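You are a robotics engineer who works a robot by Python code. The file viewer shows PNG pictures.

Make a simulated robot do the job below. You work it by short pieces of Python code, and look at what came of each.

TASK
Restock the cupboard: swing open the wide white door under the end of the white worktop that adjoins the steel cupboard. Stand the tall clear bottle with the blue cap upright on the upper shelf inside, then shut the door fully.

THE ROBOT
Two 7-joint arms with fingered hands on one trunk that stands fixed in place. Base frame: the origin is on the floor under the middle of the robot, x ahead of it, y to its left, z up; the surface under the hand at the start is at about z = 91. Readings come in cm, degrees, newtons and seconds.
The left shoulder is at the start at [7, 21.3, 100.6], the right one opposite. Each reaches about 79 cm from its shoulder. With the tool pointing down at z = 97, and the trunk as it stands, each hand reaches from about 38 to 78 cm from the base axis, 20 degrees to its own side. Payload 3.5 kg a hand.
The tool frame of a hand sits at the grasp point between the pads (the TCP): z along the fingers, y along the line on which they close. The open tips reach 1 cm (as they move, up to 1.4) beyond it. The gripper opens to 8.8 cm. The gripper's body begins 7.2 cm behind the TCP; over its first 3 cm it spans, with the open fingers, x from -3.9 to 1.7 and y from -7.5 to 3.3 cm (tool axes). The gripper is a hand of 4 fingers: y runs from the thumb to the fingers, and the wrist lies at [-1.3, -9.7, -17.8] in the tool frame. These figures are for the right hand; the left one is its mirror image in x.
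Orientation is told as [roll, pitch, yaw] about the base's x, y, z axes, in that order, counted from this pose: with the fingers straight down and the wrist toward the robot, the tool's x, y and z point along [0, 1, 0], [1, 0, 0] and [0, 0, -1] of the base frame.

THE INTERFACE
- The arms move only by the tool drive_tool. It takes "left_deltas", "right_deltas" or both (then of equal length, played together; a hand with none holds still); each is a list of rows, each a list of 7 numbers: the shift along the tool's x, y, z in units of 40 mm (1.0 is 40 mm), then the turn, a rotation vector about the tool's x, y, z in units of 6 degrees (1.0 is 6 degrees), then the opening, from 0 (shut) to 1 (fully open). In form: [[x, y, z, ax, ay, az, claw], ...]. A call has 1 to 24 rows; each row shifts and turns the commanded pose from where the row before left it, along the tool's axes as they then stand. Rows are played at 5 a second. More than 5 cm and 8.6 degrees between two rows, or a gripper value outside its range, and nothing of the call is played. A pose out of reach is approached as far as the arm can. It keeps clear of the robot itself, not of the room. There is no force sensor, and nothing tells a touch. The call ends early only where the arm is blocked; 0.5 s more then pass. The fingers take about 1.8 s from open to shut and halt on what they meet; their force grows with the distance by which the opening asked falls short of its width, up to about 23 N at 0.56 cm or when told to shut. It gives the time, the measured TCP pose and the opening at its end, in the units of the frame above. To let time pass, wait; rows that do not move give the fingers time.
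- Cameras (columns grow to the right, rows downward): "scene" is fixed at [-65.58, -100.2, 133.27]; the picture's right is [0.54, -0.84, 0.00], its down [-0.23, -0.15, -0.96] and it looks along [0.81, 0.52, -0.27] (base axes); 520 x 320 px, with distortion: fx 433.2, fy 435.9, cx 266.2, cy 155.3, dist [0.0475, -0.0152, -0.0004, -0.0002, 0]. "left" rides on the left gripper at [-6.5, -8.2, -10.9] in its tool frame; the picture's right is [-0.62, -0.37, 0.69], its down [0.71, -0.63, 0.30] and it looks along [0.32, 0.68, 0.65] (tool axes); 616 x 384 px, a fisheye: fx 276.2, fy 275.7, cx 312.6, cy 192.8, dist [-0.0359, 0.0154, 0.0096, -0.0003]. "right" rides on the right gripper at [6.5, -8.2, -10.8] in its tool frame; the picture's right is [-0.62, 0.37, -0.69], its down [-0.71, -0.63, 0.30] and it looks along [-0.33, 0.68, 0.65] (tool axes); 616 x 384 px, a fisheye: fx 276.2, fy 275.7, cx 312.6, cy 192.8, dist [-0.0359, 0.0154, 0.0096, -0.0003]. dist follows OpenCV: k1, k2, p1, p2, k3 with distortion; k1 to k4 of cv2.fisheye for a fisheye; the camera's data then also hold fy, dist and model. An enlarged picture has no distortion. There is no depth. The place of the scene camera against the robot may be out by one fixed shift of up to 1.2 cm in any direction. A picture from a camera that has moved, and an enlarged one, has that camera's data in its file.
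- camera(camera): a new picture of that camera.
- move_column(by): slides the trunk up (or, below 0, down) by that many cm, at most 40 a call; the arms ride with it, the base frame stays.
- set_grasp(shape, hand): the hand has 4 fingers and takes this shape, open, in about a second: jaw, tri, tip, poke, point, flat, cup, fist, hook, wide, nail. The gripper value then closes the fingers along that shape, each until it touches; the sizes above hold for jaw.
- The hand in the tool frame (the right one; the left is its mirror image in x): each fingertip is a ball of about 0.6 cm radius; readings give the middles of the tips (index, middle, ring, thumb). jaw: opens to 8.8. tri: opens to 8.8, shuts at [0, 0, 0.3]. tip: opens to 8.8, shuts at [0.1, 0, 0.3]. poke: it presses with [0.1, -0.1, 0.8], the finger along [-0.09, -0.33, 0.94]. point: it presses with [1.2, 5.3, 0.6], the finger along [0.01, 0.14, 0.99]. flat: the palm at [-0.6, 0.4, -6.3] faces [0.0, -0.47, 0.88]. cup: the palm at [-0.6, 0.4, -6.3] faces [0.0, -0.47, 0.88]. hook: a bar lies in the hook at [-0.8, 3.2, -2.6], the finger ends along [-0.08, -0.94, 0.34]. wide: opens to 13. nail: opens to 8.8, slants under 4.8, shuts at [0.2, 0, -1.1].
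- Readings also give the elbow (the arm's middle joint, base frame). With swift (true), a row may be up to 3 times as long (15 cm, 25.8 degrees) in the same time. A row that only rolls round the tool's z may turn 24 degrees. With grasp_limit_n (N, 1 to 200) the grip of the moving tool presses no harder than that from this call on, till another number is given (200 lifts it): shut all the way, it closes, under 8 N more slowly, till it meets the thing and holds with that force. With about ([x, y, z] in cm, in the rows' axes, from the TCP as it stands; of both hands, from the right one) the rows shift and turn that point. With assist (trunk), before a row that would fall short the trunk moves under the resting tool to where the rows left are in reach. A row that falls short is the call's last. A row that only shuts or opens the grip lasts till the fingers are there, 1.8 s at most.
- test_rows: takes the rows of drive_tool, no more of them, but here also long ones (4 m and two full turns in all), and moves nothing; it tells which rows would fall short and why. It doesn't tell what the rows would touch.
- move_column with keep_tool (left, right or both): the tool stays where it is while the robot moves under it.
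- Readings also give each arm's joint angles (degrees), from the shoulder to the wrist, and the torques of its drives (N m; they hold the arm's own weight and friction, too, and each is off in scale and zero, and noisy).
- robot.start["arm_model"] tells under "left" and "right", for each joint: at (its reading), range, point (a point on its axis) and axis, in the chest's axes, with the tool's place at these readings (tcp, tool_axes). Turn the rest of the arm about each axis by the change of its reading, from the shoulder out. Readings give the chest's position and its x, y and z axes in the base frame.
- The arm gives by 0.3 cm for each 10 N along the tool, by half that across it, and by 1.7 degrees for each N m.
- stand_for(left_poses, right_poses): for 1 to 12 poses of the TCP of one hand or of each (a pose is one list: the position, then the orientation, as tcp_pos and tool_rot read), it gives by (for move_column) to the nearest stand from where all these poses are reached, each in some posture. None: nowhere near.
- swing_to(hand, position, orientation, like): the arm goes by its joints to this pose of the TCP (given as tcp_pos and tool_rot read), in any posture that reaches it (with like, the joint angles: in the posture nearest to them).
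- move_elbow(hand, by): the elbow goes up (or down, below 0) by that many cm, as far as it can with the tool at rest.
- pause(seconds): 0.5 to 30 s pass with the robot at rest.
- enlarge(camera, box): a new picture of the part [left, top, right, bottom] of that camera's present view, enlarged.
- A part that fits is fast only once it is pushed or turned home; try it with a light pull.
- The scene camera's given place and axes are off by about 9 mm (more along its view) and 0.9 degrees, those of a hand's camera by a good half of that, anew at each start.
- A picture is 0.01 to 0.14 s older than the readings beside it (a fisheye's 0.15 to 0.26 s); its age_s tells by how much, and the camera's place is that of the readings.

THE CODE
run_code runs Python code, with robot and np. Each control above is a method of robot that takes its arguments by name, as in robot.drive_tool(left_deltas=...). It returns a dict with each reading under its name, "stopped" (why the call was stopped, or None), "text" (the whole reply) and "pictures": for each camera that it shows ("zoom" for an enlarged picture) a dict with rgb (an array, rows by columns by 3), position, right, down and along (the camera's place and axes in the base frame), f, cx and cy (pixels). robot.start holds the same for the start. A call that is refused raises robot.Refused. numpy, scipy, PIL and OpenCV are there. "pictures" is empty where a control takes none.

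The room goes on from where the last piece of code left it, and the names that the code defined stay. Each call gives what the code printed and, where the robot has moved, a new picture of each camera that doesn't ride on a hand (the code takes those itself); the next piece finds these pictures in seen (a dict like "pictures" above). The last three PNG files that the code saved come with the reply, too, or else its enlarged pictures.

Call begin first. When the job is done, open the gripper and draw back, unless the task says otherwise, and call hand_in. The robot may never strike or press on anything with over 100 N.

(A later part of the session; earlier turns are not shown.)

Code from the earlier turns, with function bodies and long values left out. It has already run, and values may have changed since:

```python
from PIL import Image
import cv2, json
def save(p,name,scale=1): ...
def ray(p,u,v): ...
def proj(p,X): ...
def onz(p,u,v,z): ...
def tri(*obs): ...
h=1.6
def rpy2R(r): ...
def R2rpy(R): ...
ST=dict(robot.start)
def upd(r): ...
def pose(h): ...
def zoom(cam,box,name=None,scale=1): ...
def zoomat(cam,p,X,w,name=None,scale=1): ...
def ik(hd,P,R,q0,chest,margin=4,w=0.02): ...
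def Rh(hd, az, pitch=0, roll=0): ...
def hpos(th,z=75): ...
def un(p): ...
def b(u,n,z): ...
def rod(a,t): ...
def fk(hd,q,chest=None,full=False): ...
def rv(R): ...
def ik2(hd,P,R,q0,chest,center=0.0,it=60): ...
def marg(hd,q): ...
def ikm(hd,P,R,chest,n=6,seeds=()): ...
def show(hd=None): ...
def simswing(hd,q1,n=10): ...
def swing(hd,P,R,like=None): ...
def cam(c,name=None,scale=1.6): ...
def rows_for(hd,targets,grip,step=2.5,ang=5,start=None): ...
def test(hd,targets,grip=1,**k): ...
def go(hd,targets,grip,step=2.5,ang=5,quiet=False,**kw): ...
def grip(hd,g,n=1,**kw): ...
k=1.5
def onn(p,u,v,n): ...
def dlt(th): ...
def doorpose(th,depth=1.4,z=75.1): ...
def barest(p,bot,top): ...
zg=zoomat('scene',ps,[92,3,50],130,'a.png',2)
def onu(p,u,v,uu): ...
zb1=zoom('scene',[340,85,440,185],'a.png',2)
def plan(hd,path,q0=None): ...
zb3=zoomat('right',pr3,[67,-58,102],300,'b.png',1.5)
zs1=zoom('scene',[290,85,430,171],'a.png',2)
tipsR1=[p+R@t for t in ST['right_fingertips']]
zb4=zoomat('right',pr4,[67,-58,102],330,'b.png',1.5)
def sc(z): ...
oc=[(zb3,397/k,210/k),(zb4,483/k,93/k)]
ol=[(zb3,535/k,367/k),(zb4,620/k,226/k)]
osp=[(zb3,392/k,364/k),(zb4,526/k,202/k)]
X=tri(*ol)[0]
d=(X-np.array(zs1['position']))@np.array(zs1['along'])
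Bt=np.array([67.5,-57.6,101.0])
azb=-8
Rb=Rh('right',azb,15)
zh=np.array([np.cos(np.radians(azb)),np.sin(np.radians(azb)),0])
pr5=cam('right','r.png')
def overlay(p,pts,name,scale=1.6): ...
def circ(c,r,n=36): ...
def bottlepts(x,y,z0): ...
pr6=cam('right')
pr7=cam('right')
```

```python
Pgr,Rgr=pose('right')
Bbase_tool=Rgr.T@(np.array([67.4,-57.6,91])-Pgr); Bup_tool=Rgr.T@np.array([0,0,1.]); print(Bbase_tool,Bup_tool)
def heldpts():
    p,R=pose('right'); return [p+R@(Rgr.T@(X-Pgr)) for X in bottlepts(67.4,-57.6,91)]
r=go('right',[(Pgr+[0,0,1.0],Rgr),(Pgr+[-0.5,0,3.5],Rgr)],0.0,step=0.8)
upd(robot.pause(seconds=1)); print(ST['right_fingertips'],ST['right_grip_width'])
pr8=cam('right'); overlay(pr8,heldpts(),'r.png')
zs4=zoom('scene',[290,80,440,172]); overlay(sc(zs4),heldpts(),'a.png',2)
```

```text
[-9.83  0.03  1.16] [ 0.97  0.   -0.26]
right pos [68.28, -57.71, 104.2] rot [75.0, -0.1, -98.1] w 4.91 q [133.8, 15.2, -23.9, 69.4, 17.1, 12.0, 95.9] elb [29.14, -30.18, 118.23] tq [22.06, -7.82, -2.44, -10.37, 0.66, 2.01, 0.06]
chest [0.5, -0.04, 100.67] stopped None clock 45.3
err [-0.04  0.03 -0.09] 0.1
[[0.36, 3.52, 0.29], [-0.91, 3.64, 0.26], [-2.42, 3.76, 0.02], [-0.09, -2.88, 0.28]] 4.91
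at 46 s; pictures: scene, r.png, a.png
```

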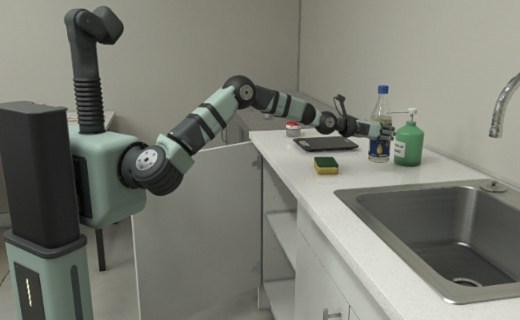

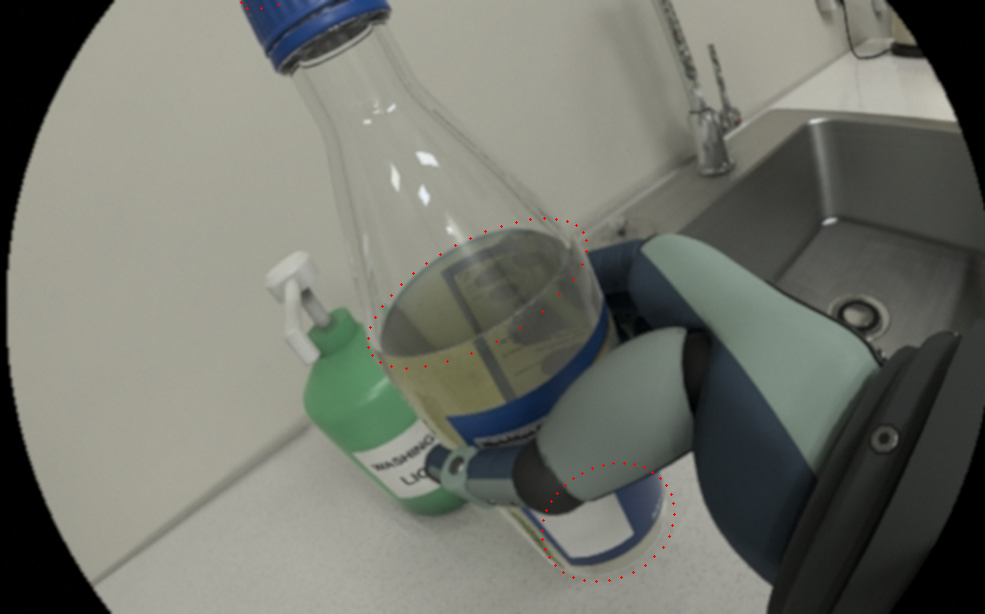

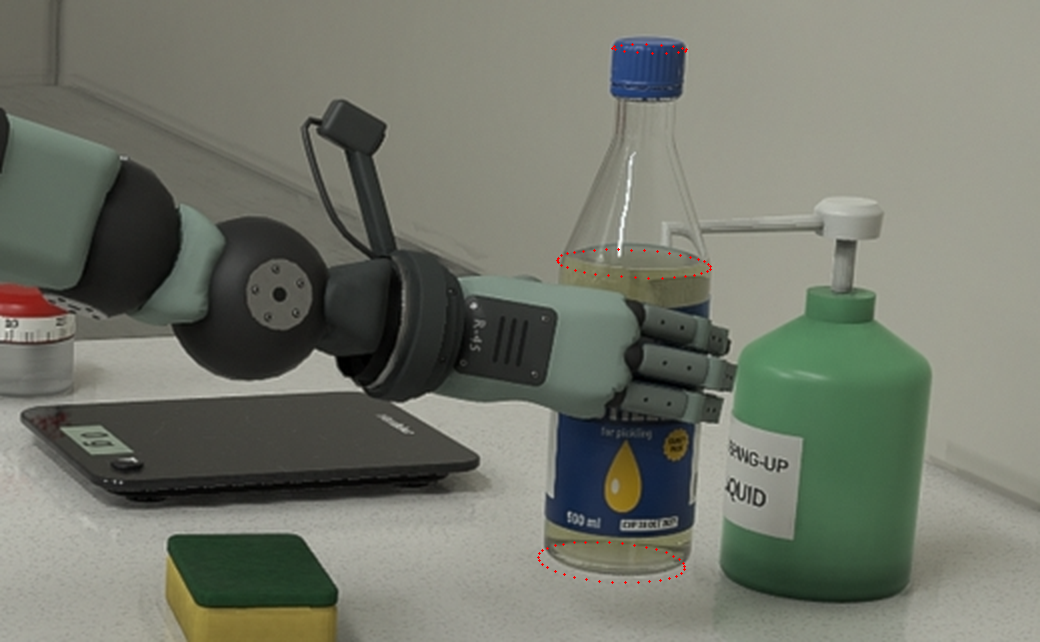

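```python
way=[(np.array([65.5,-55,107.5]),Rh('right',-7,15)),(b(16,-72,107.5),Rh('right',3,15)),(b(26,-58,107),Rh('right',16,15)),(b(35,-47,104),Rh('right',25,15))]
test('right',way,0,step=5,ang=8)
plan('right',[(P,R,100.6) for P,R in way],ST['right_joint angles'])
```

```text
every row is in reach
right fingertips at the last pose, as now bent (base frame): [[59.7, -11.6, 104.5], [59.4, -11.9, 103.3], [58.9, -12.3, 101.9], [56.8, -5.9, 104.1]]
start 0 [134.  15. -24.  69.  17.  12.  96.]
    [  8. -85. 108.] 100.6 [142.  12. -24.  79.  18.  13.  95.] e 0.0 m 28 elb un [ -1. -39. 122.] wr un [  5. -65. 111.]
    [ 16. -72. 108.] 100.6 [157.   3. -10. 106.  25.  23.  98.] e 0.0 m 13 elb un [ -1. -31. 127.] wr un [  9. -53. 111.]
    [ 26. -58. 107.] 100.6 [159.  12.  26. 118.  55.  30. 100.] e 0.0 m 11 elb un [ -4. -32. 127.] wr un [ 15. -41. 110.]
    [ 35. -47. 104.] 100.6 [151.  -0.  44. 116.  67.  29. 113.] e 0.0 m 17 elb un [  3. -30. 125.] wr un [ 22. -32. 107.]
at 46 s; pictures: scene
```

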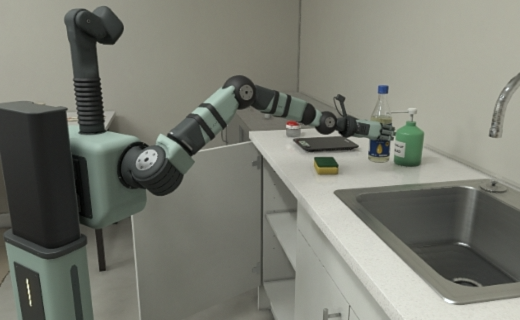

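```python
r=go('right',way[:2],0.0,step=1.5,ang=3)
r=go('right',way[2:],0.0,step=1.6,ang=3)
upd(robot.pause(seconds=0.5)); show('left'); print(ST['right_fingertips'],ST['right_grip_width'])
pr9=cam('right'); overlay(pr9,heldpts(),'r.png')
zs5=zoom('scene',[160,60,400,320]); overlay(sc(zs5),heldpts(),'a.png',2)
```

```text
right pos [61.98, -39.97, 107.91] rot [74.9, -0.2, -87.1] w 4.86 q [157.1, -2.8, -16.1, 107.4, 20.0, 22.0, 102.0] elb [20.96, -20.58, 126.59] tq [17.98, -3.42, -2.53, -9.6, 0.81, 1.84, 0.07]
chest [0.42, 0.05, 100.7] stopped None clock 49.7
err [-0.04 -0.05  0.41] 0.25
right pos [57.98, -8.33, 103.86] rot [75.1, 0.1, -64.6] w 4.9 q [157.1, -7.9, 36.7, 117.8, 57.6, 25.3, 117.4] elb [20.54, -15.54, 126.55] tq [16.09, 5.39, -0.1, -6.72, 1.38, 1.7, 0.09]
chest [0.3, 0.17, 100.7] stopped None clock 54.4
err [ 0.04  0.46 -0.14] 0.42
left pos [42.22, 24.48, 74.78] rot [90.2, -0.3, -159.0] w 1.68 q [76.4, 59.9, 66.9, 71.5, 32.6, -94.4, 112.0] elb [23.41, 45.59, 95.64] tq [11.22, 2.44, 4.45, -0.47, -0.3, -0.61, 0.0]
chest [0.3, 0.12, 100.7] stopped None clock 54.9
[[0.5, 3.52, 0.32], [-0.86, 3.61, 0.3], [-2.31, 3.78, 0.03], [-0.03, -2.85, 0.23]] 4.9
at 55 s; pictures: scene, r.png, a.png
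```

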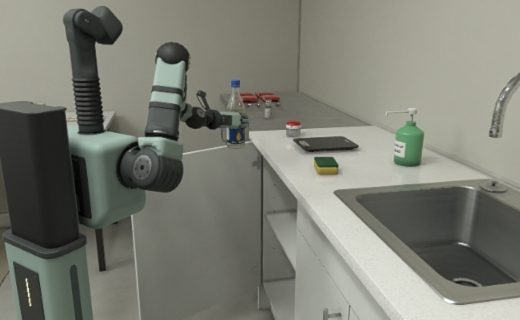

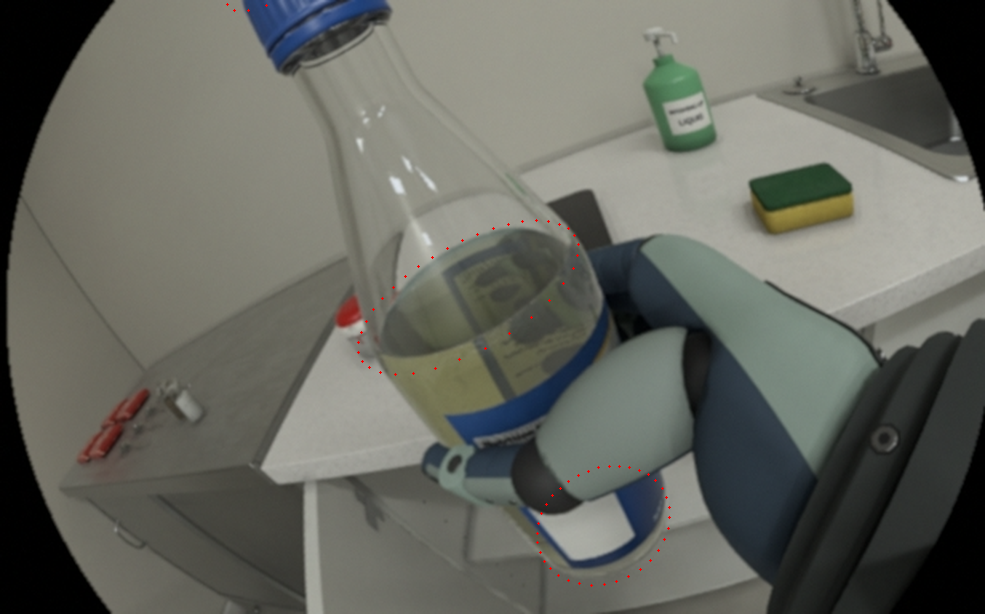

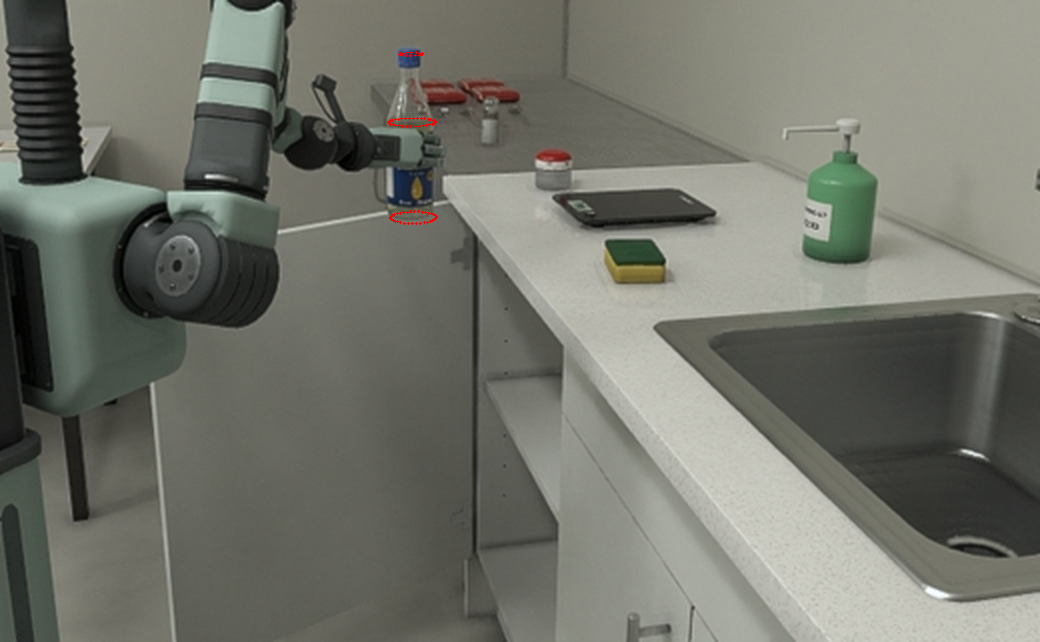

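```python
r=upd(robot.move_column(by=-14,keep_tool='left')); show()
pr10=cam('right','b.png')
r=upd(robot.move_column(by=-12,keep_tool='left')); show()
upd(robot.pause(seconds=0.5))
pr11=cam('right','r.png')
```

```text
left pos [42.16, 24.65, 75.05] rot [90.2, -0.2, -159.0] w 1.68 q [90.5, 71.7, 79.6, 87.1, 47.2, -91.0, 122.8] elb [19.08, 48.3, 86.07] tq [9.54, -0.12, 5.37, -0.82, -0.57, -0.64, -0.05]
right pos [57.88, -8.44, 89.98] rot [75.1, 0.1, -64.6] w 4.9 q [157.0, -7.5, 37.0, 117.7, 57.9, 25.4, 117.0] elb [20.73, -15.87, 112.17] tq [15.26, 5.02, 0.28, -7.14, 1.43, 1.77, 0.12]
chest [0.24, 0.08, 86.54] stopped None clock 57.6
left pos [42.14, 24.64, 75.06] rot [90.2, -0.3, -159.0] w 1.68 q [92.7, 73.2, 102.1, 88.5, 59.3, -90.8, 135.4] elb [17.9, 48.83, 76.09] tq [9.34, -0.15, 5.48, -0.39, -0.69, -0.52, -0.07]
right pos [57.92, -8.46, 77.97] rot [75.1, 0.1, -64.6] w 4.9 q [156.9, -7.5, 37.0, 117.6, 57.9, 25.4, 117.1] elb [20.47, -15.53, 100.17] tq [15.43, 5.26, 0.39, -7.13, 1.45, 1.75, 0.14]
chest [0.29, 0.09, 74.63] stopped None clock 60.1
at 61 s; pictures: scene, b.png, r.png
```

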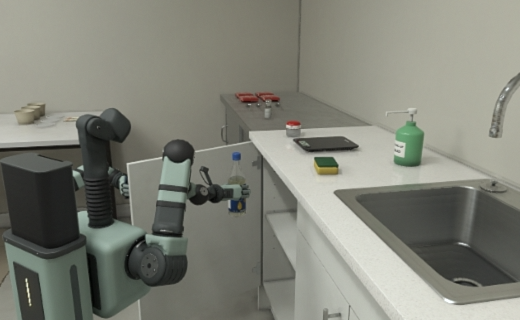

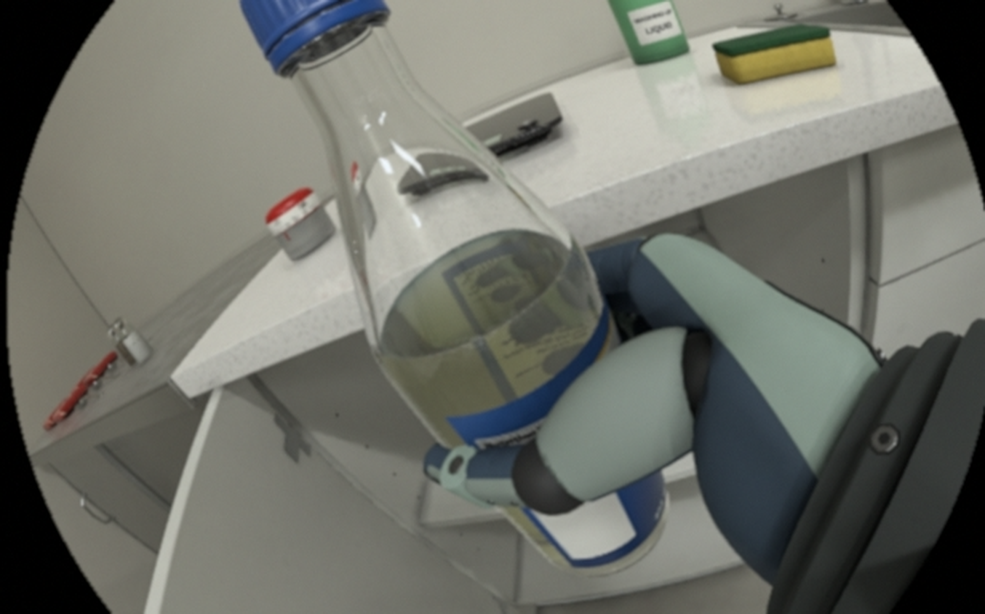

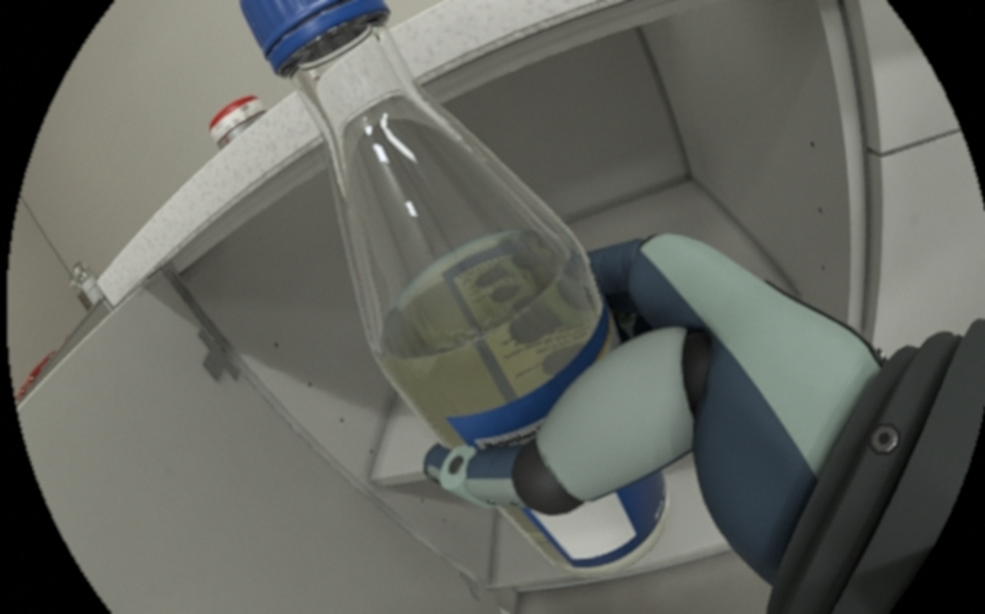

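```python
zA=zoomat('right',pr11,b(66.3,-64.5,53),130,'a.png',1.5)
p,R=pose('right')
test('right',[(b(35,-48,67),Rh('right',25,15))],0)
r=go('right',[(b(35,-48,67),Rh('right',25,15))],0.0,step=1.5)
upd(robot.pause(seconds=0.5))
pr12=cam('right','r.png')
zB=zoomat('right',pr12,b(66.3,-64.5,53),130,'b.png',1.5)
```

```text
every row is in reach
right fingertips at the last pose, as now bent (base frame): [[60.4, -12.4, 67.4], [60.2, -12.7, 66.0], [59.6, -13.0, 64.7], [57.6, -6.7, 66.9]]
right pos [58.54, -9.56, 66.89] rot [74.6, 0.2, -65.2] w 4.9 q [137.8, -14.8, 31.4, 117.0, 67.7, 38.0, 134.1] elb [27.6, -12.25, 93.58] tq [18.81, 4.16, -0.09, -5.39, 1.87, 1.21, 0.11]
chest [0.33, 0.09, 74.61] stopped None clock 62.5
err [-0.1  -0.06 -0.11] 0.49
at 63 s; pictures: scene, a.png, r.png, b.png
```

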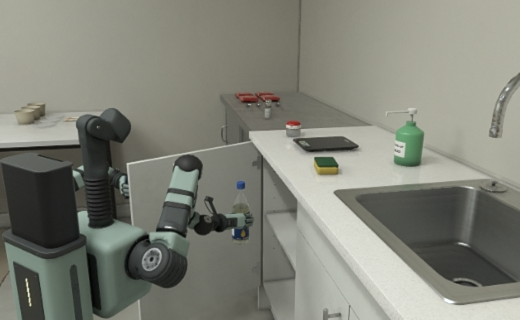

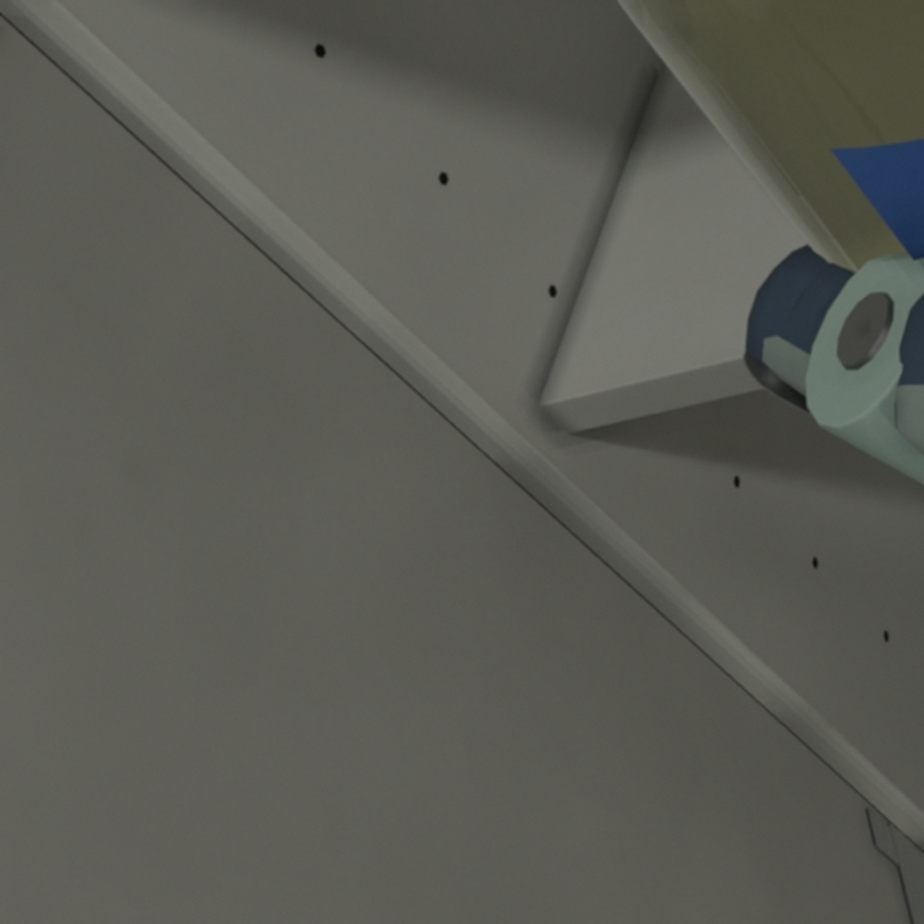

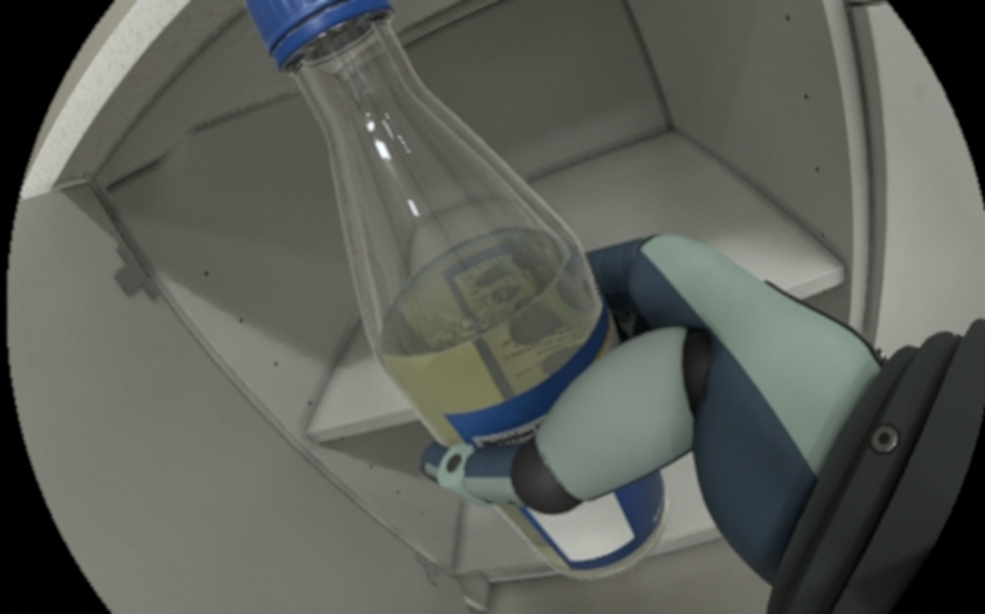

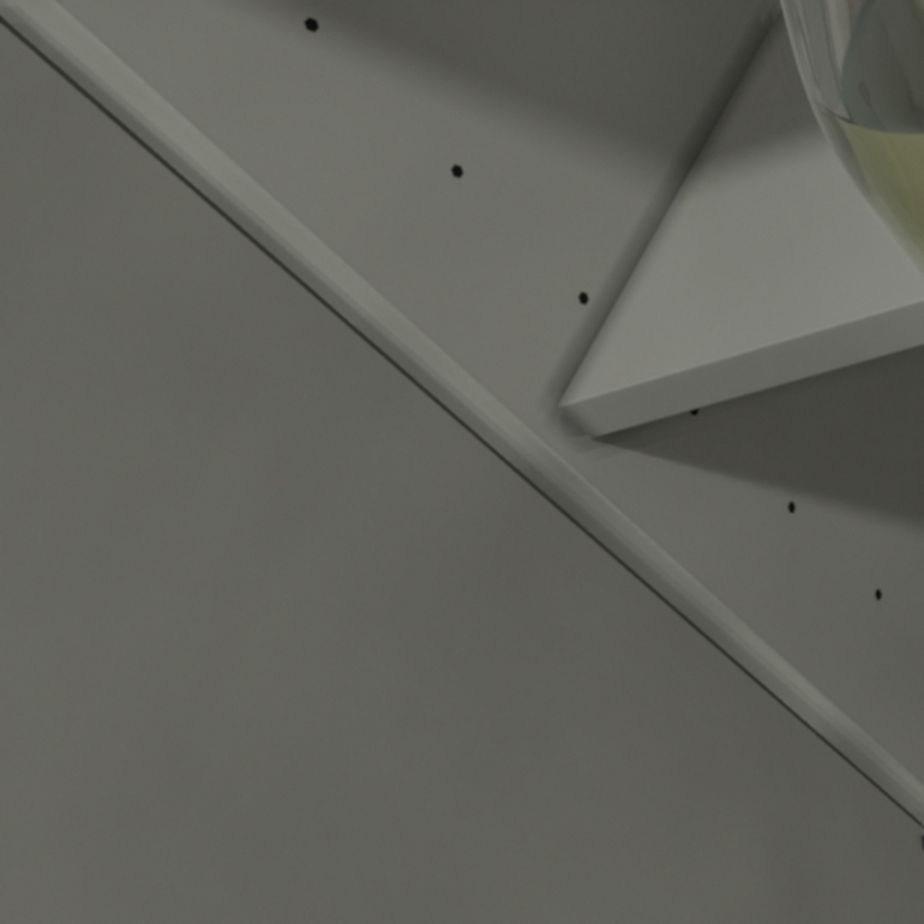

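```python
o=[(zA,541/k,404/k),(zB,560/k,406/k)]
for oo in (o,o+[(sc(zg),540/2,297/2)]):
    X,e=tri(*oo); print('shelf left corner',un(X),e)
X,e=tri((pr11,690/h,179/h),(pr12,672/h,129/h)); print('back right',un(X),e)
print('front right',un(onn(pr12,843/h,267/h,-65)),un(onu(pr12,843/h,267/h,9.6)))
X,e=tri((pr11,177/h,277/h),(pr12,106/h,190/h)); print('rail left',un(X),e)
print(un(onu(pr12,106/h,190/h,66.5)),un(onu(pr12,160/h,160/h,66.5)),un(onu(pr12,195/h,130/h,66.5)))
zs6=zoom('scene',[190,165,320,255]); overlay(sc(zs6),heldpts(),'a.png',2)
```

```text
shelf left corner [ 65.67 -64.49  52.94] [0.02, 0.02]
shelf left corner [ 64.71 -63.7   53.65] [0.17, 0.09, 0.13]
back right [  11.24 -115.09   53.93] [0.15, 0.15]
front right [ 10.15 -65.    52.57] [  9.6  -65.78  51.9 ]
rail left [ 66.05 -63.15  85.97] [0.17, 0.17]
[ 66.5  -63.68  86.13] [ 66.5  -71.89  86.3 ] [ 66.5  -79.35  87.92]
at 63 s; pictures: a.png
```

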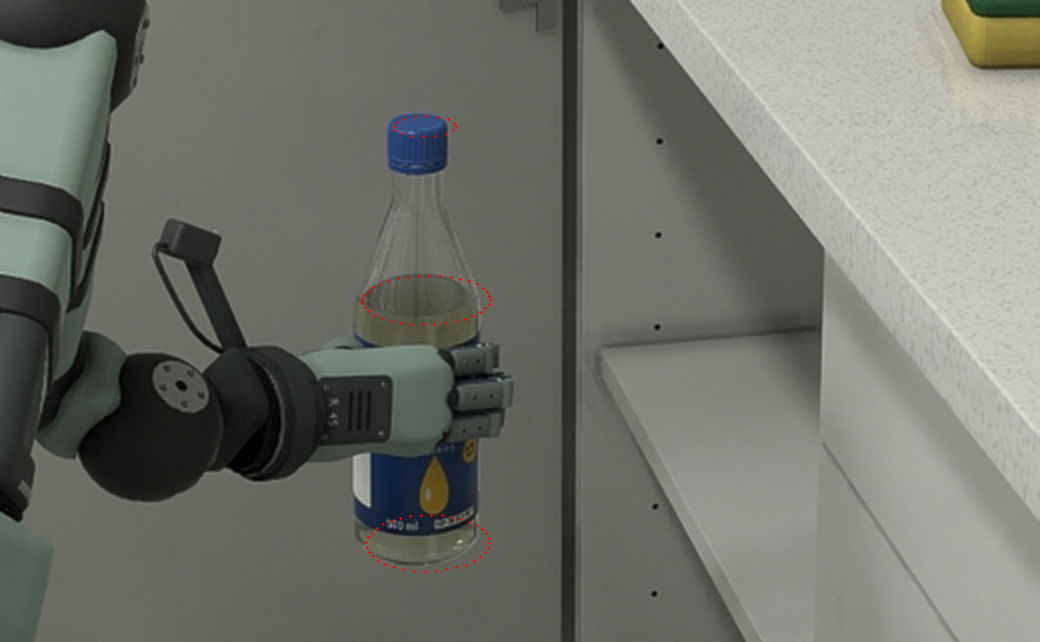

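```python
way=[(b(34,-58,66.5),Rh('right',20,15)),(b(33,-68,66),Rh('right',14,15)),(b(32,-77,65.5),Rh('right',10,15)),(b(32,-77,62.5),Rh('right',10,15))]
test('right',way,0,step=5,ang=8)
plan('right',[(P,R,74.6) for P,R in way],ST['right_joint angles'])
r=go('right',way[:2],0.0,step=1.5,ang=3)
print('elbow un',un(ST['right_elbow']))
upd(robot.pause(seconds=0.5))
pr13=cam('right','r.png')
zs7=zoom('scene',[170,140,350,260]); overlay(sc(zs7),heldpts(),'a.png',2)
```

```text
every row is in reach
right fingertips at the last pose, as now bent (base frame): [[78.1, -35.5, 62.9], [77.8, -35.6, 61.6], [77.2, -35.8, 60.4], [76.8, -29.2, 62.6]]
start 0 [138. -15.  31. 117.  68.  38. 134.]
    [ 34. -58.  66.] 74.6 [130.   4.  29. 104.  58.  46. 109.] e 0.0 m 26 elb un [  7. -37.  92.] wr un [ 22. -42.  70.]
    [ 33. -68.  66.] 74.6 [123.  13.  26.  88.  45.  43.  89.] e 0.0 m 36 elb un [  5. -42.  89.] wr un [ 23. -51.  69.]
    [ 32. -77.  66.] 74.6 [115.  16.  24.  67.  34.  35.  76.] e 0.0 m 39 elb un [  4. -44.  84.] wr un [ 23. -59.  69.]
    [ 32. -77.  62.] 74.6 [111.  17.  26.  65.  32.  38.  74.] e 0.0 m 40 elb un [  5. -45.  82.] wr un [ 23. -59.  66.]
right pos [71.55, -24.73, 66.29] rot [75.3, 0.1, -75.6] w 5.03 q [126.8, 0.6, 12.2, 89.0, 40.6, 36.4, 103.3] elb [32.2, -21.01, 89.67] tq [24.3, -0.39, 0.7, -7.49, 0.87, 1.93, 0.12]
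chest [0.4, -0.0, 74.62] stopped None clock 66.3
err [0.26 0.39 0.29] 0.51
elbow un [  8.11 -37.58  89.67]
at 67 s; pictures: scene, r.png, a.png
```

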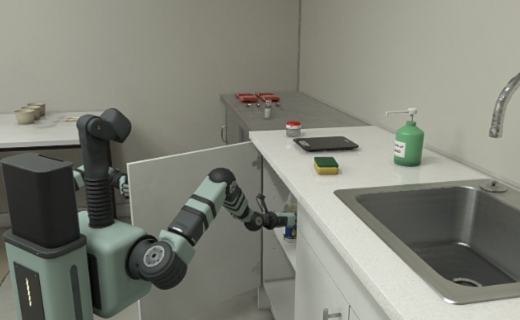

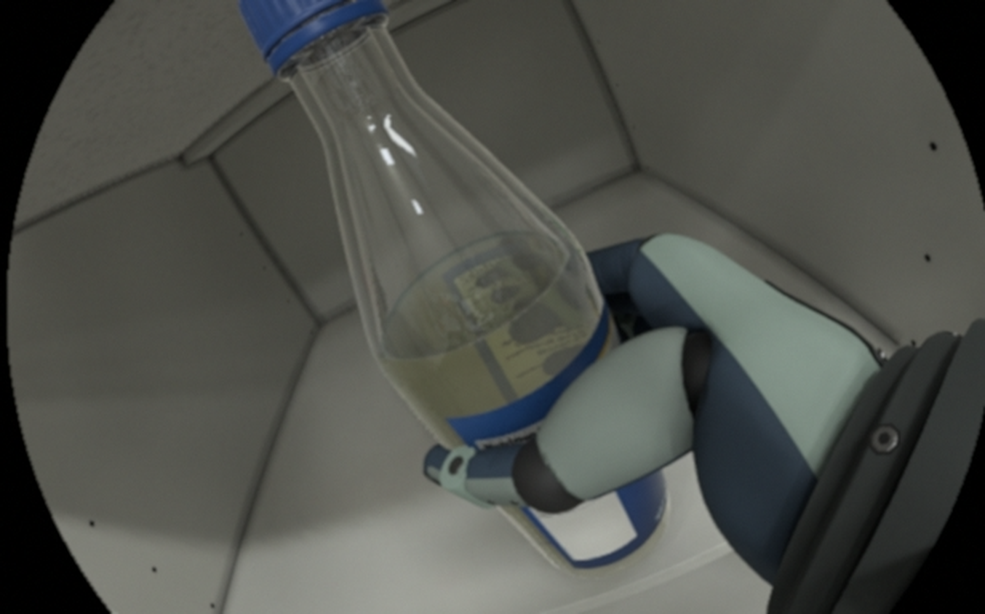

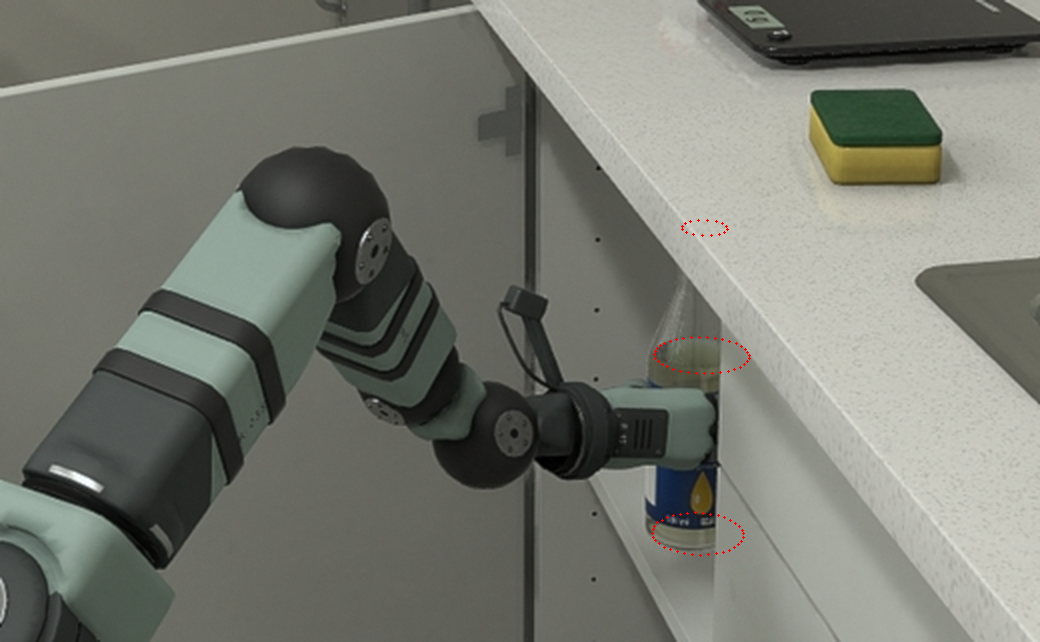

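```python
Rp=Rh('right',10,15)
r=go('right',[(b(32,-76.5,65.3),Rp)],0.0,step=1.2,ang=3)
r=go('right',[(b(32,-76.5,63.8),Rp)],0.0,step=0.6,ang=3)
def down(hd,dz,g):
    p,R=pose(hd); r=upd(robot.drive_tool(**{hd+'_deltas':[[float(x) for x in np.r_[R.T@np.array([0,0,-dz])/4,0,0,0,g]]]})); return r
log=[]
for i in range(2):
    down('right',0.3,0); print(ST['right_tcp_pos'],ST['right_tool_rot'],ST['right_joint torques'],ST['right_fingertips'][0],ST['stopped'])
upd(robot.pause(seconds=0.5))
pr14=cam('right','r.png')
```

```text
right pos [76.43, -32.08, 65.27] rot [74.7, -0.1, -80.3] w 5.03 q [118.5, 5.1, 6.7, 70.6, 32.2, 28.7, 94.4] elb [34.26, -23.63, 86.27] tq [25.59, -1.47, -0.41, -9.09, 0.48, 1.91, 0.08]
chest [0.41, -0.02, 74.62] stopped None clock 69.3
err [-0.13 -0.21 -0.03] 0.44
right pos [76.53, -31.84, 63.8] rot [75.3, 0.1, -80.2] w 5.03 q [116.0, 5.0, 7.1, 69.1, 32.5, 30.0, 95.2] elb [34.69, -23.55, 84.82] tq [26.14, -2.09, 0.1, -8.62, 0.62, 2.09, 0.11]
chest [0.42, -0.02, 74.62] stopped None clock 70.3
err [-0.03  0.03  0.  ] 0.37
[76.54, -31.77, 63.71] [75.3, 0.1, -80.2] [27.04, -0.93, -0.32, -8.32, 0.45, 1.98, 0.06] [0.47, 3.52, 0.31] None
[76.62, -31.76, 63.26] [75.3, 0.1, -80.2] [26.39, -1.42, 0.21, -8.73, 0.54, 2.08, 0.13] [0.47, 3.52, 0.31] None
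at 72 s; pictures: scene, r.png
```

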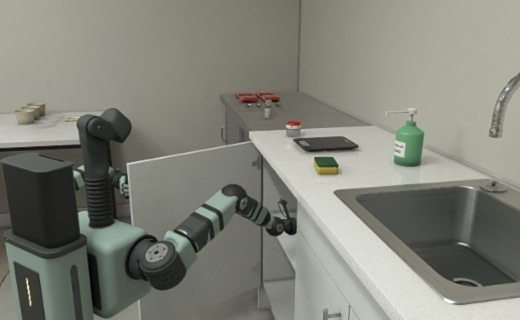

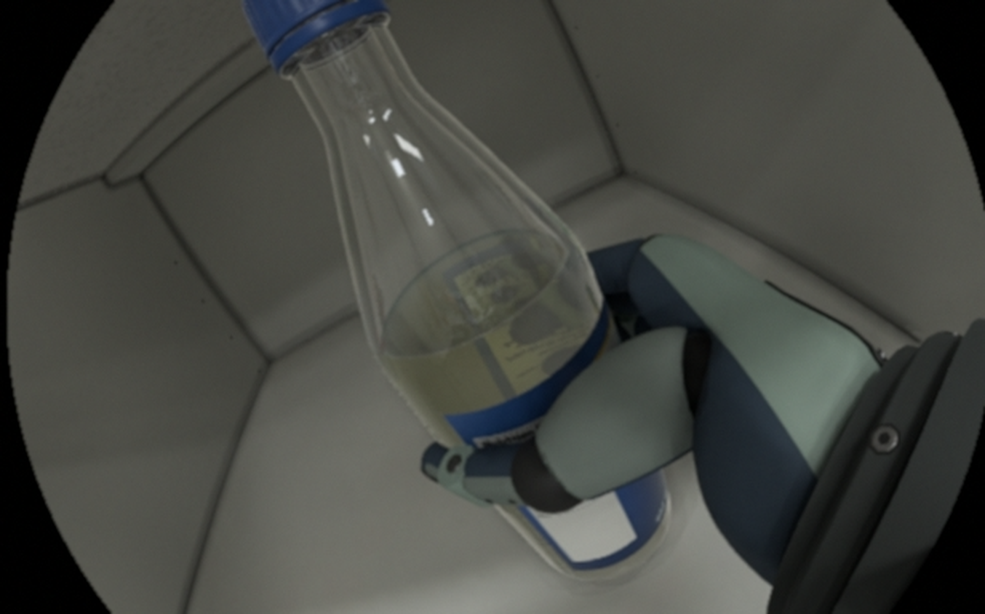

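```python
for i in range(7):
    down('right',0.25,0); tq=ST['right_joint torques']
    print(ST['right_tcp_pos'],ST['right_tool_rot'],tq,ST['right_fingertips'][0],ST['stopped'])
    if tq[5]<1.0 or ST['stopped']: break
upd(robot.pause(seconds=0.5)); show('right')
pr15=cam('right','r.png')
```

```text
[76.6, -31.81, 63.08] [75.3, 0.1, -80.2] [27.2, -0.78, -0.06, -8.43, 0.63, 2.05, 0.15] [0.47, 3.52, 0.31] None
[76.64, -31.73, 62.83] [75.3, 0.1, -80.2] [26.15, -1.72, 0.04, -8.91, 0.55, 2.1, 0.14] [0.47, 3.52, 0.31] None
[76.57, -31.65, 62.54] [75.4, 0.1, -80.2] [25.79, -0.65, -0.02, -8.8, 0.48, 1.94, 0.07] [0.47, 3.52, 0.31] None
[76.5, -31.84, 62.35] [75.4, 0.0, -80.2] [25.48, -1.02, 0.05, -8.25, 0.48, 1.73, 0.04] [0.47, 3.52, 0.31] None
[76.54, -31.84, 62.31] [75.5, -0.1, -80.2] [21.63, -1.1, 0.22, -6.6, 0.45, 1.07, -0.01] [0.51, 3.45, 0.27] None
[76.5, -31.76, 62.26] [75.5, -0.2, -80.2] [17.59, 0.75, -0.41, -4.83, 0.33, 0.04, -0.13] [0.51, 3.45, 0.27] None
right pos [76.5, -31.78, 62.25] rot [75.5, -0.2, -80.0] w 5.06 q [113.2, 5.0, 7.3, 67.6, 32.5, 31.4, 95.5] elb [35.3, -23.35, 83.72] tq [17.59, 0.56, -0.36, -4.39, 0.35, -0.02, -0.08]
chest [0.11, 0.16, 74.75] stopped None clock 76.2
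at 76 s; pictures: scene, r.png
```

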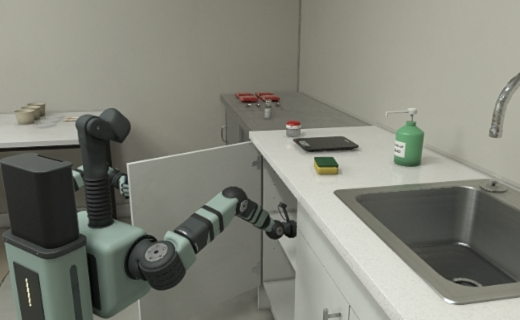

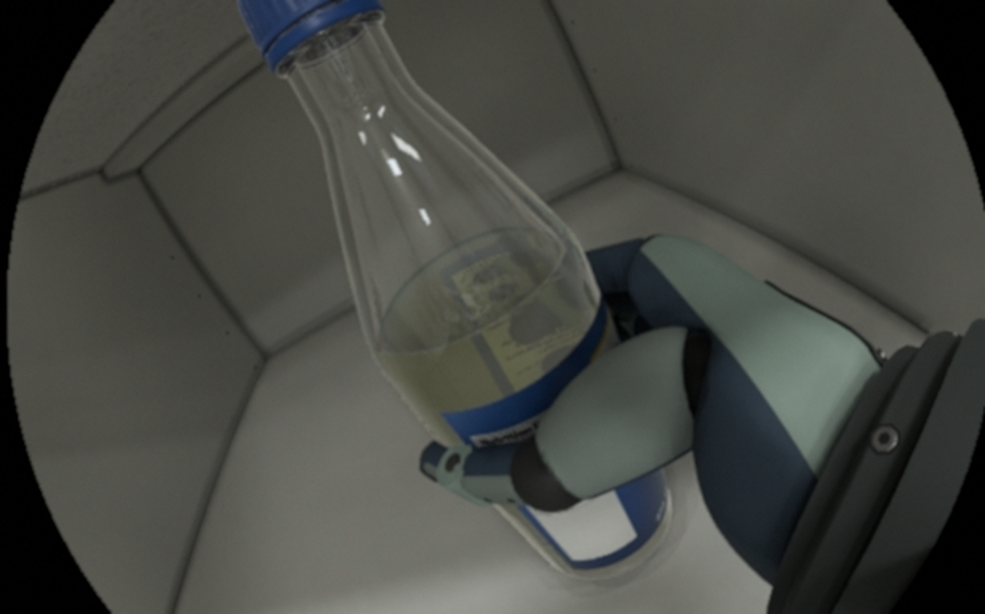

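```python
r=upd(robot.drive_tool(right_deltas=[[0,0,0,0,0,0,g] for g in (0.3,0.38,0.42,0.46,0.5,0.56,0.62,0.7,0.78,0.86)])); 
upd(robot.pause(seconds=1)); show('right'); print(ST['right_fingertips'])
Bpos=heldpts(); Bc=np.mean(Bpos[:36],axis=0); print(Bc,un(Bc))
pr16=cam('right'); overlay(pr16,Bpos,'r.png')
```

```text
right pos [76.52, -31.91, 61.68] rot [75.2, 0.0, -80.2] w 11.06 q [112.6, 5.1, 7.3, 67.1, 32.4, 31.2, 95.5] elb [35.35, -23.63, 83.64] tq [20.66, -1.0, 0.31, -5.62, 0.27, 0.71, -0.04]
chest [0.28, 0.12, 74.66] stopped None clock 82.2
[[0.46, 6.14, -0.53], [-0.85, 6.22, -0.36], [-2.33, 6.18, -0.65], [-0.01, -6.2, -0.45]]
[ 75.15 -32.17  51.88] [ 30.79 -75.73  51.88]
at 82 s; pictures: scene, r.png
```

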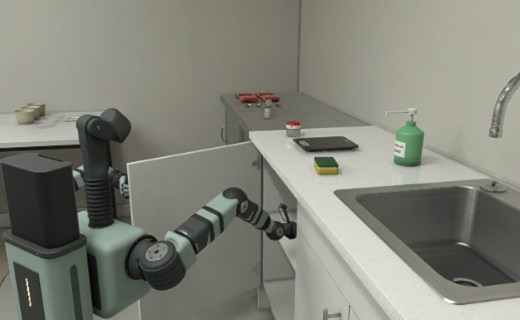

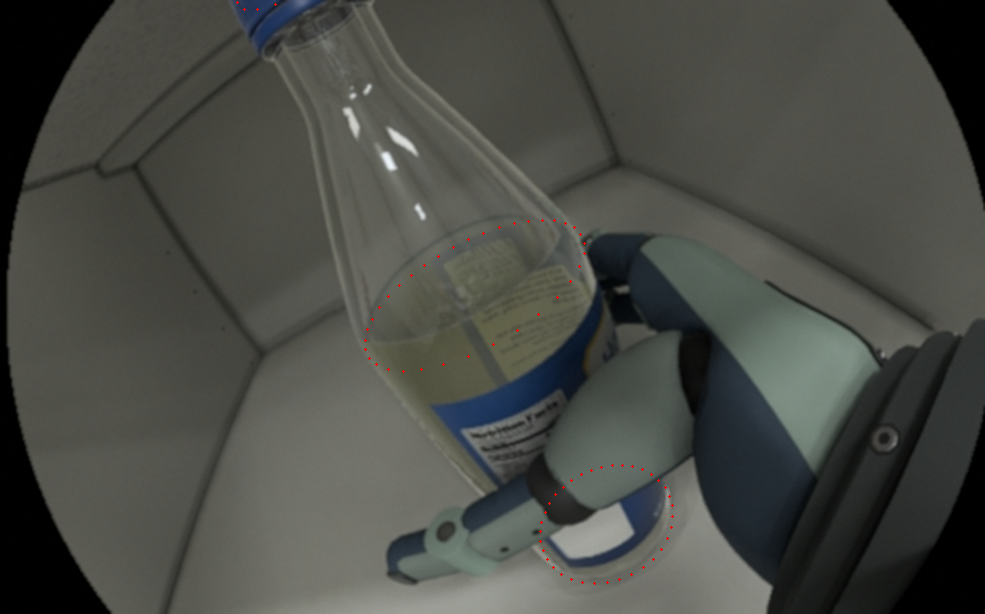

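```python
p,R=pose('right'); z10=np.array([np.cos(np.radians(10)),np.sin(np.radians(10)),0])
way=[(p-10*z10+[0,0,2],Rp),(b(25,-60,68),Rh('right',14,15)),(b(28,-50,73),Rh('right',20,15))]
test('right',way,0.86,step=5,ang=8)
r=go('right',way[:1],0.86,step=1.2)
upd(robot.pause(seconds=0.5))
pr17=cam('right'); overlay(pr17,bottlepts(Bc[0],Bc[1],52.5),'b.png')
r=go('right',way[1:],0.86,step=2)
upd(robot.pause(seconds=0.5))
pr18=cam('right'); overlay(pr18,bottlepts(Bc[0],Bc[1],52.5),'r.png')
```

```text
every row is in reach
right fingertips at the last pose, as now bent (base frame): [[56.8, -21.7, 73.6], [56.6, -21.9, 72.2], [56.0, -22.1, 71.0], [52.4, -10.2, 73.1]]
right pos [66.72, -33.72, 63.61] rot [75.0, -0.2, -79.7] w 11.06 q [128.6, 8.6, 4.4, 99.7, 37.0, 45.9, 105.0] elb [31.33, -25.62, 90.65] tq [17.99, -1.5, 0.88, -4.16, 0.47, 0.78, -0.02]
chest [0.26, 0.11, 74.66] stopped None clock 84.5
err [ 0.05 -0.07 -0.07] 0.36
right pos [54.85, -15.62, 73.16] rot [74.9, -0.3, -69.9] w 11.05 q [152.1, -6.2, 32.2, 130.2, 67.5, 34.0, 133.2] elb [22.83, -16.79, 99.42] tq [12.02, 2.94, 0.68, -3.81, 0.8, 0.42, -0.1]
chest [0.25, 0.12, 74.55] stopped None clock 87.8
err [-0.22  0.22  0.16] 0.33
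at 88 s; pictures: scene, b.png, r.png
```

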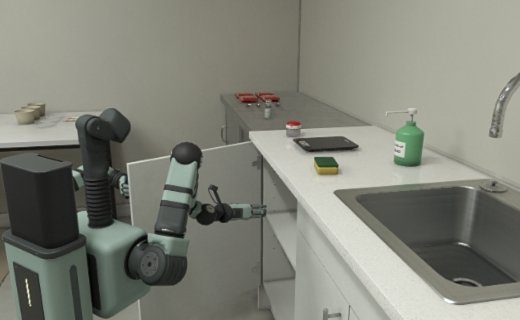

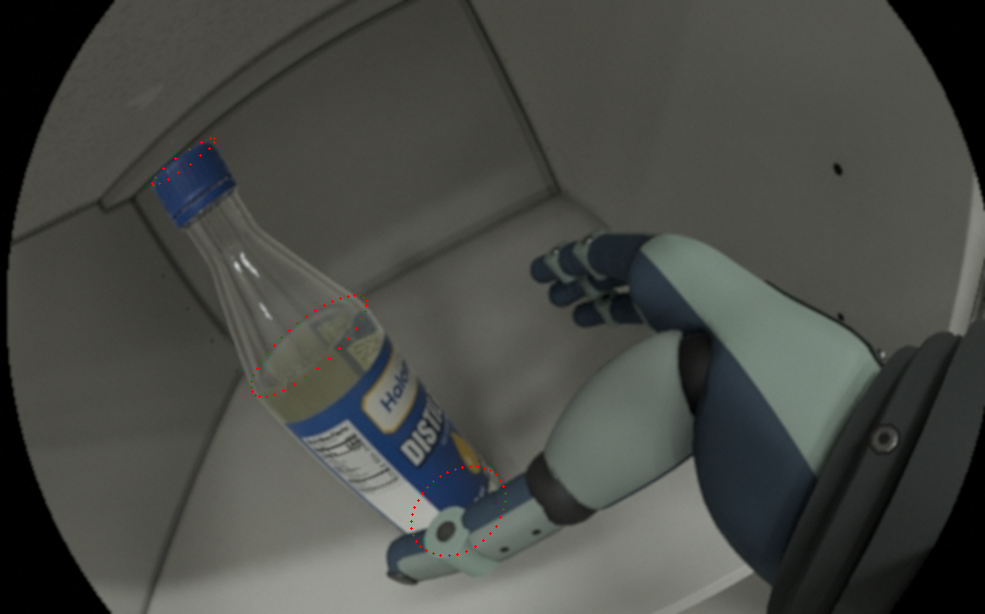

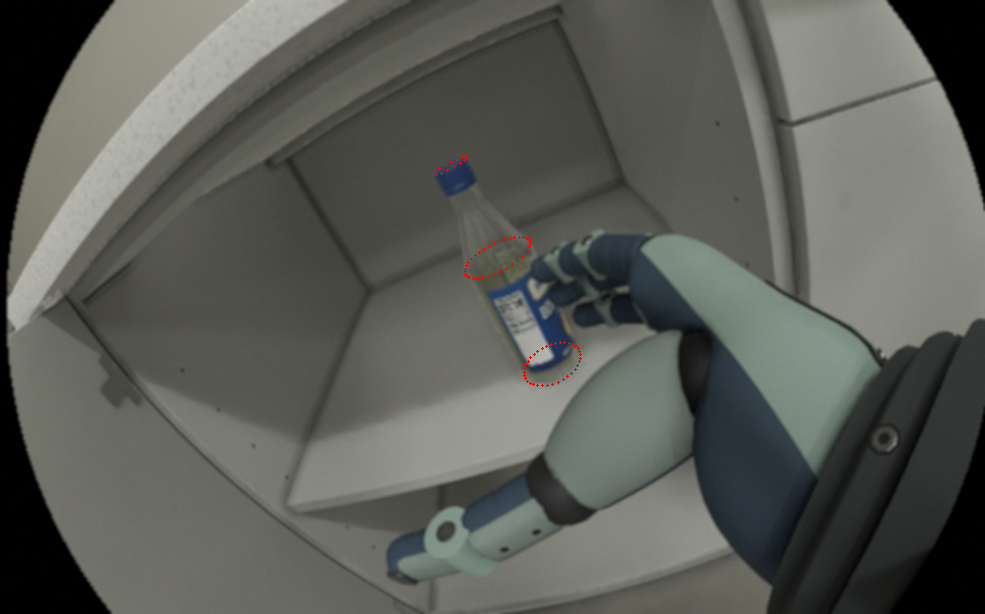

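```python
r=go('right',[(b(33,-46,76),Rh('right',25,15))],0.4,step=2)
r=upd(robot.move_column(by=20,keep_tool='left')); show()
way=[(b(33,-47,102),Rh('right',24,15)),(b(22,-62,106),Rh('right',10,15)),(b(8,-72,106),Rh('right',-10,15))]
test('right',way,0.4,step=5,ang=8)
plan('right',[(P,R,94.6) for P,R in way],ST['right_joint angles'])
pl7=cam('left','l.png')
```

```text
right pos [56.18, -9.45, 75.98] rot [74.9, 0.2, -65.5] w 6.16 q [155.0, -7.1, 38.5, 123.0, 63.5, 28.5, 123.6] elb [21.22, -15.91, 99.9] tq [11.81, 4.54, 0.92, -4.25, 0.69, 0.57, -0.09]
chest [0.26, 0.14, 74.55] stopped None clock 89.5
err [ 0.37  0.03 -0.02] 0.55
left pos [42.24, 24.46, 74.89] rot [90.2, -0.3, -158.9] w 1.68 q [84.1, 65.9, 70.1, 80.0, 38.6, -92.3, 116.0] elb [21.28, 47.21, 92.17] tq [11.19, 1.83, 5.33, -0.22, -0.3, -0.58, 0.04]
right pos [56.09, -9.59, 95.8] rot [75.0, 0.2, -65.3] w 5.33 q [155.0, -7.1, 38.5, 123.1, 63.5, 28.5, 123.6] elb [21.23, -16.09, 119.83] tq [12.22, 4.71, 0.78, -4.32, 0.66, 0.48, -0.09]
chest [0.17, 0.17, 94.54] stopped None clock 93.1
every row is in reach
right fingertips at the last pose, as now bent (base frame): [[56.2, -48.8, 106.3], [55.9, -48.8, 105.0], [55.2, -48.6, 103.7], [57.2, -42.5, 105.9]]
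start 0 [155.  -7.  38. 123.  64.  28. 124.]
    [ 33. -47. 102.] 94.6 [156.   5.  47. 118.  68.  25. 108.] e 0.0 m 14 elb un [ -1. -30. 121.] wr un [ 20. -32. 105.]
    [ 22. -62. 106.] 94.6 [159.  28.  37. 111.  67.  28.  85.] e 0.0 m 11 elb un [-10. -37. 119.] wr un [ 13. -44. 109.]
    [  8. -72. 106.] 94.6 [164.  33.  19. 104.  68.  29.  83.] e 0.0 m 6 elb un [-14. -38. 118.] wr un [  6. -52. 109.]
at 93 s; pictures: scene, l.png
```

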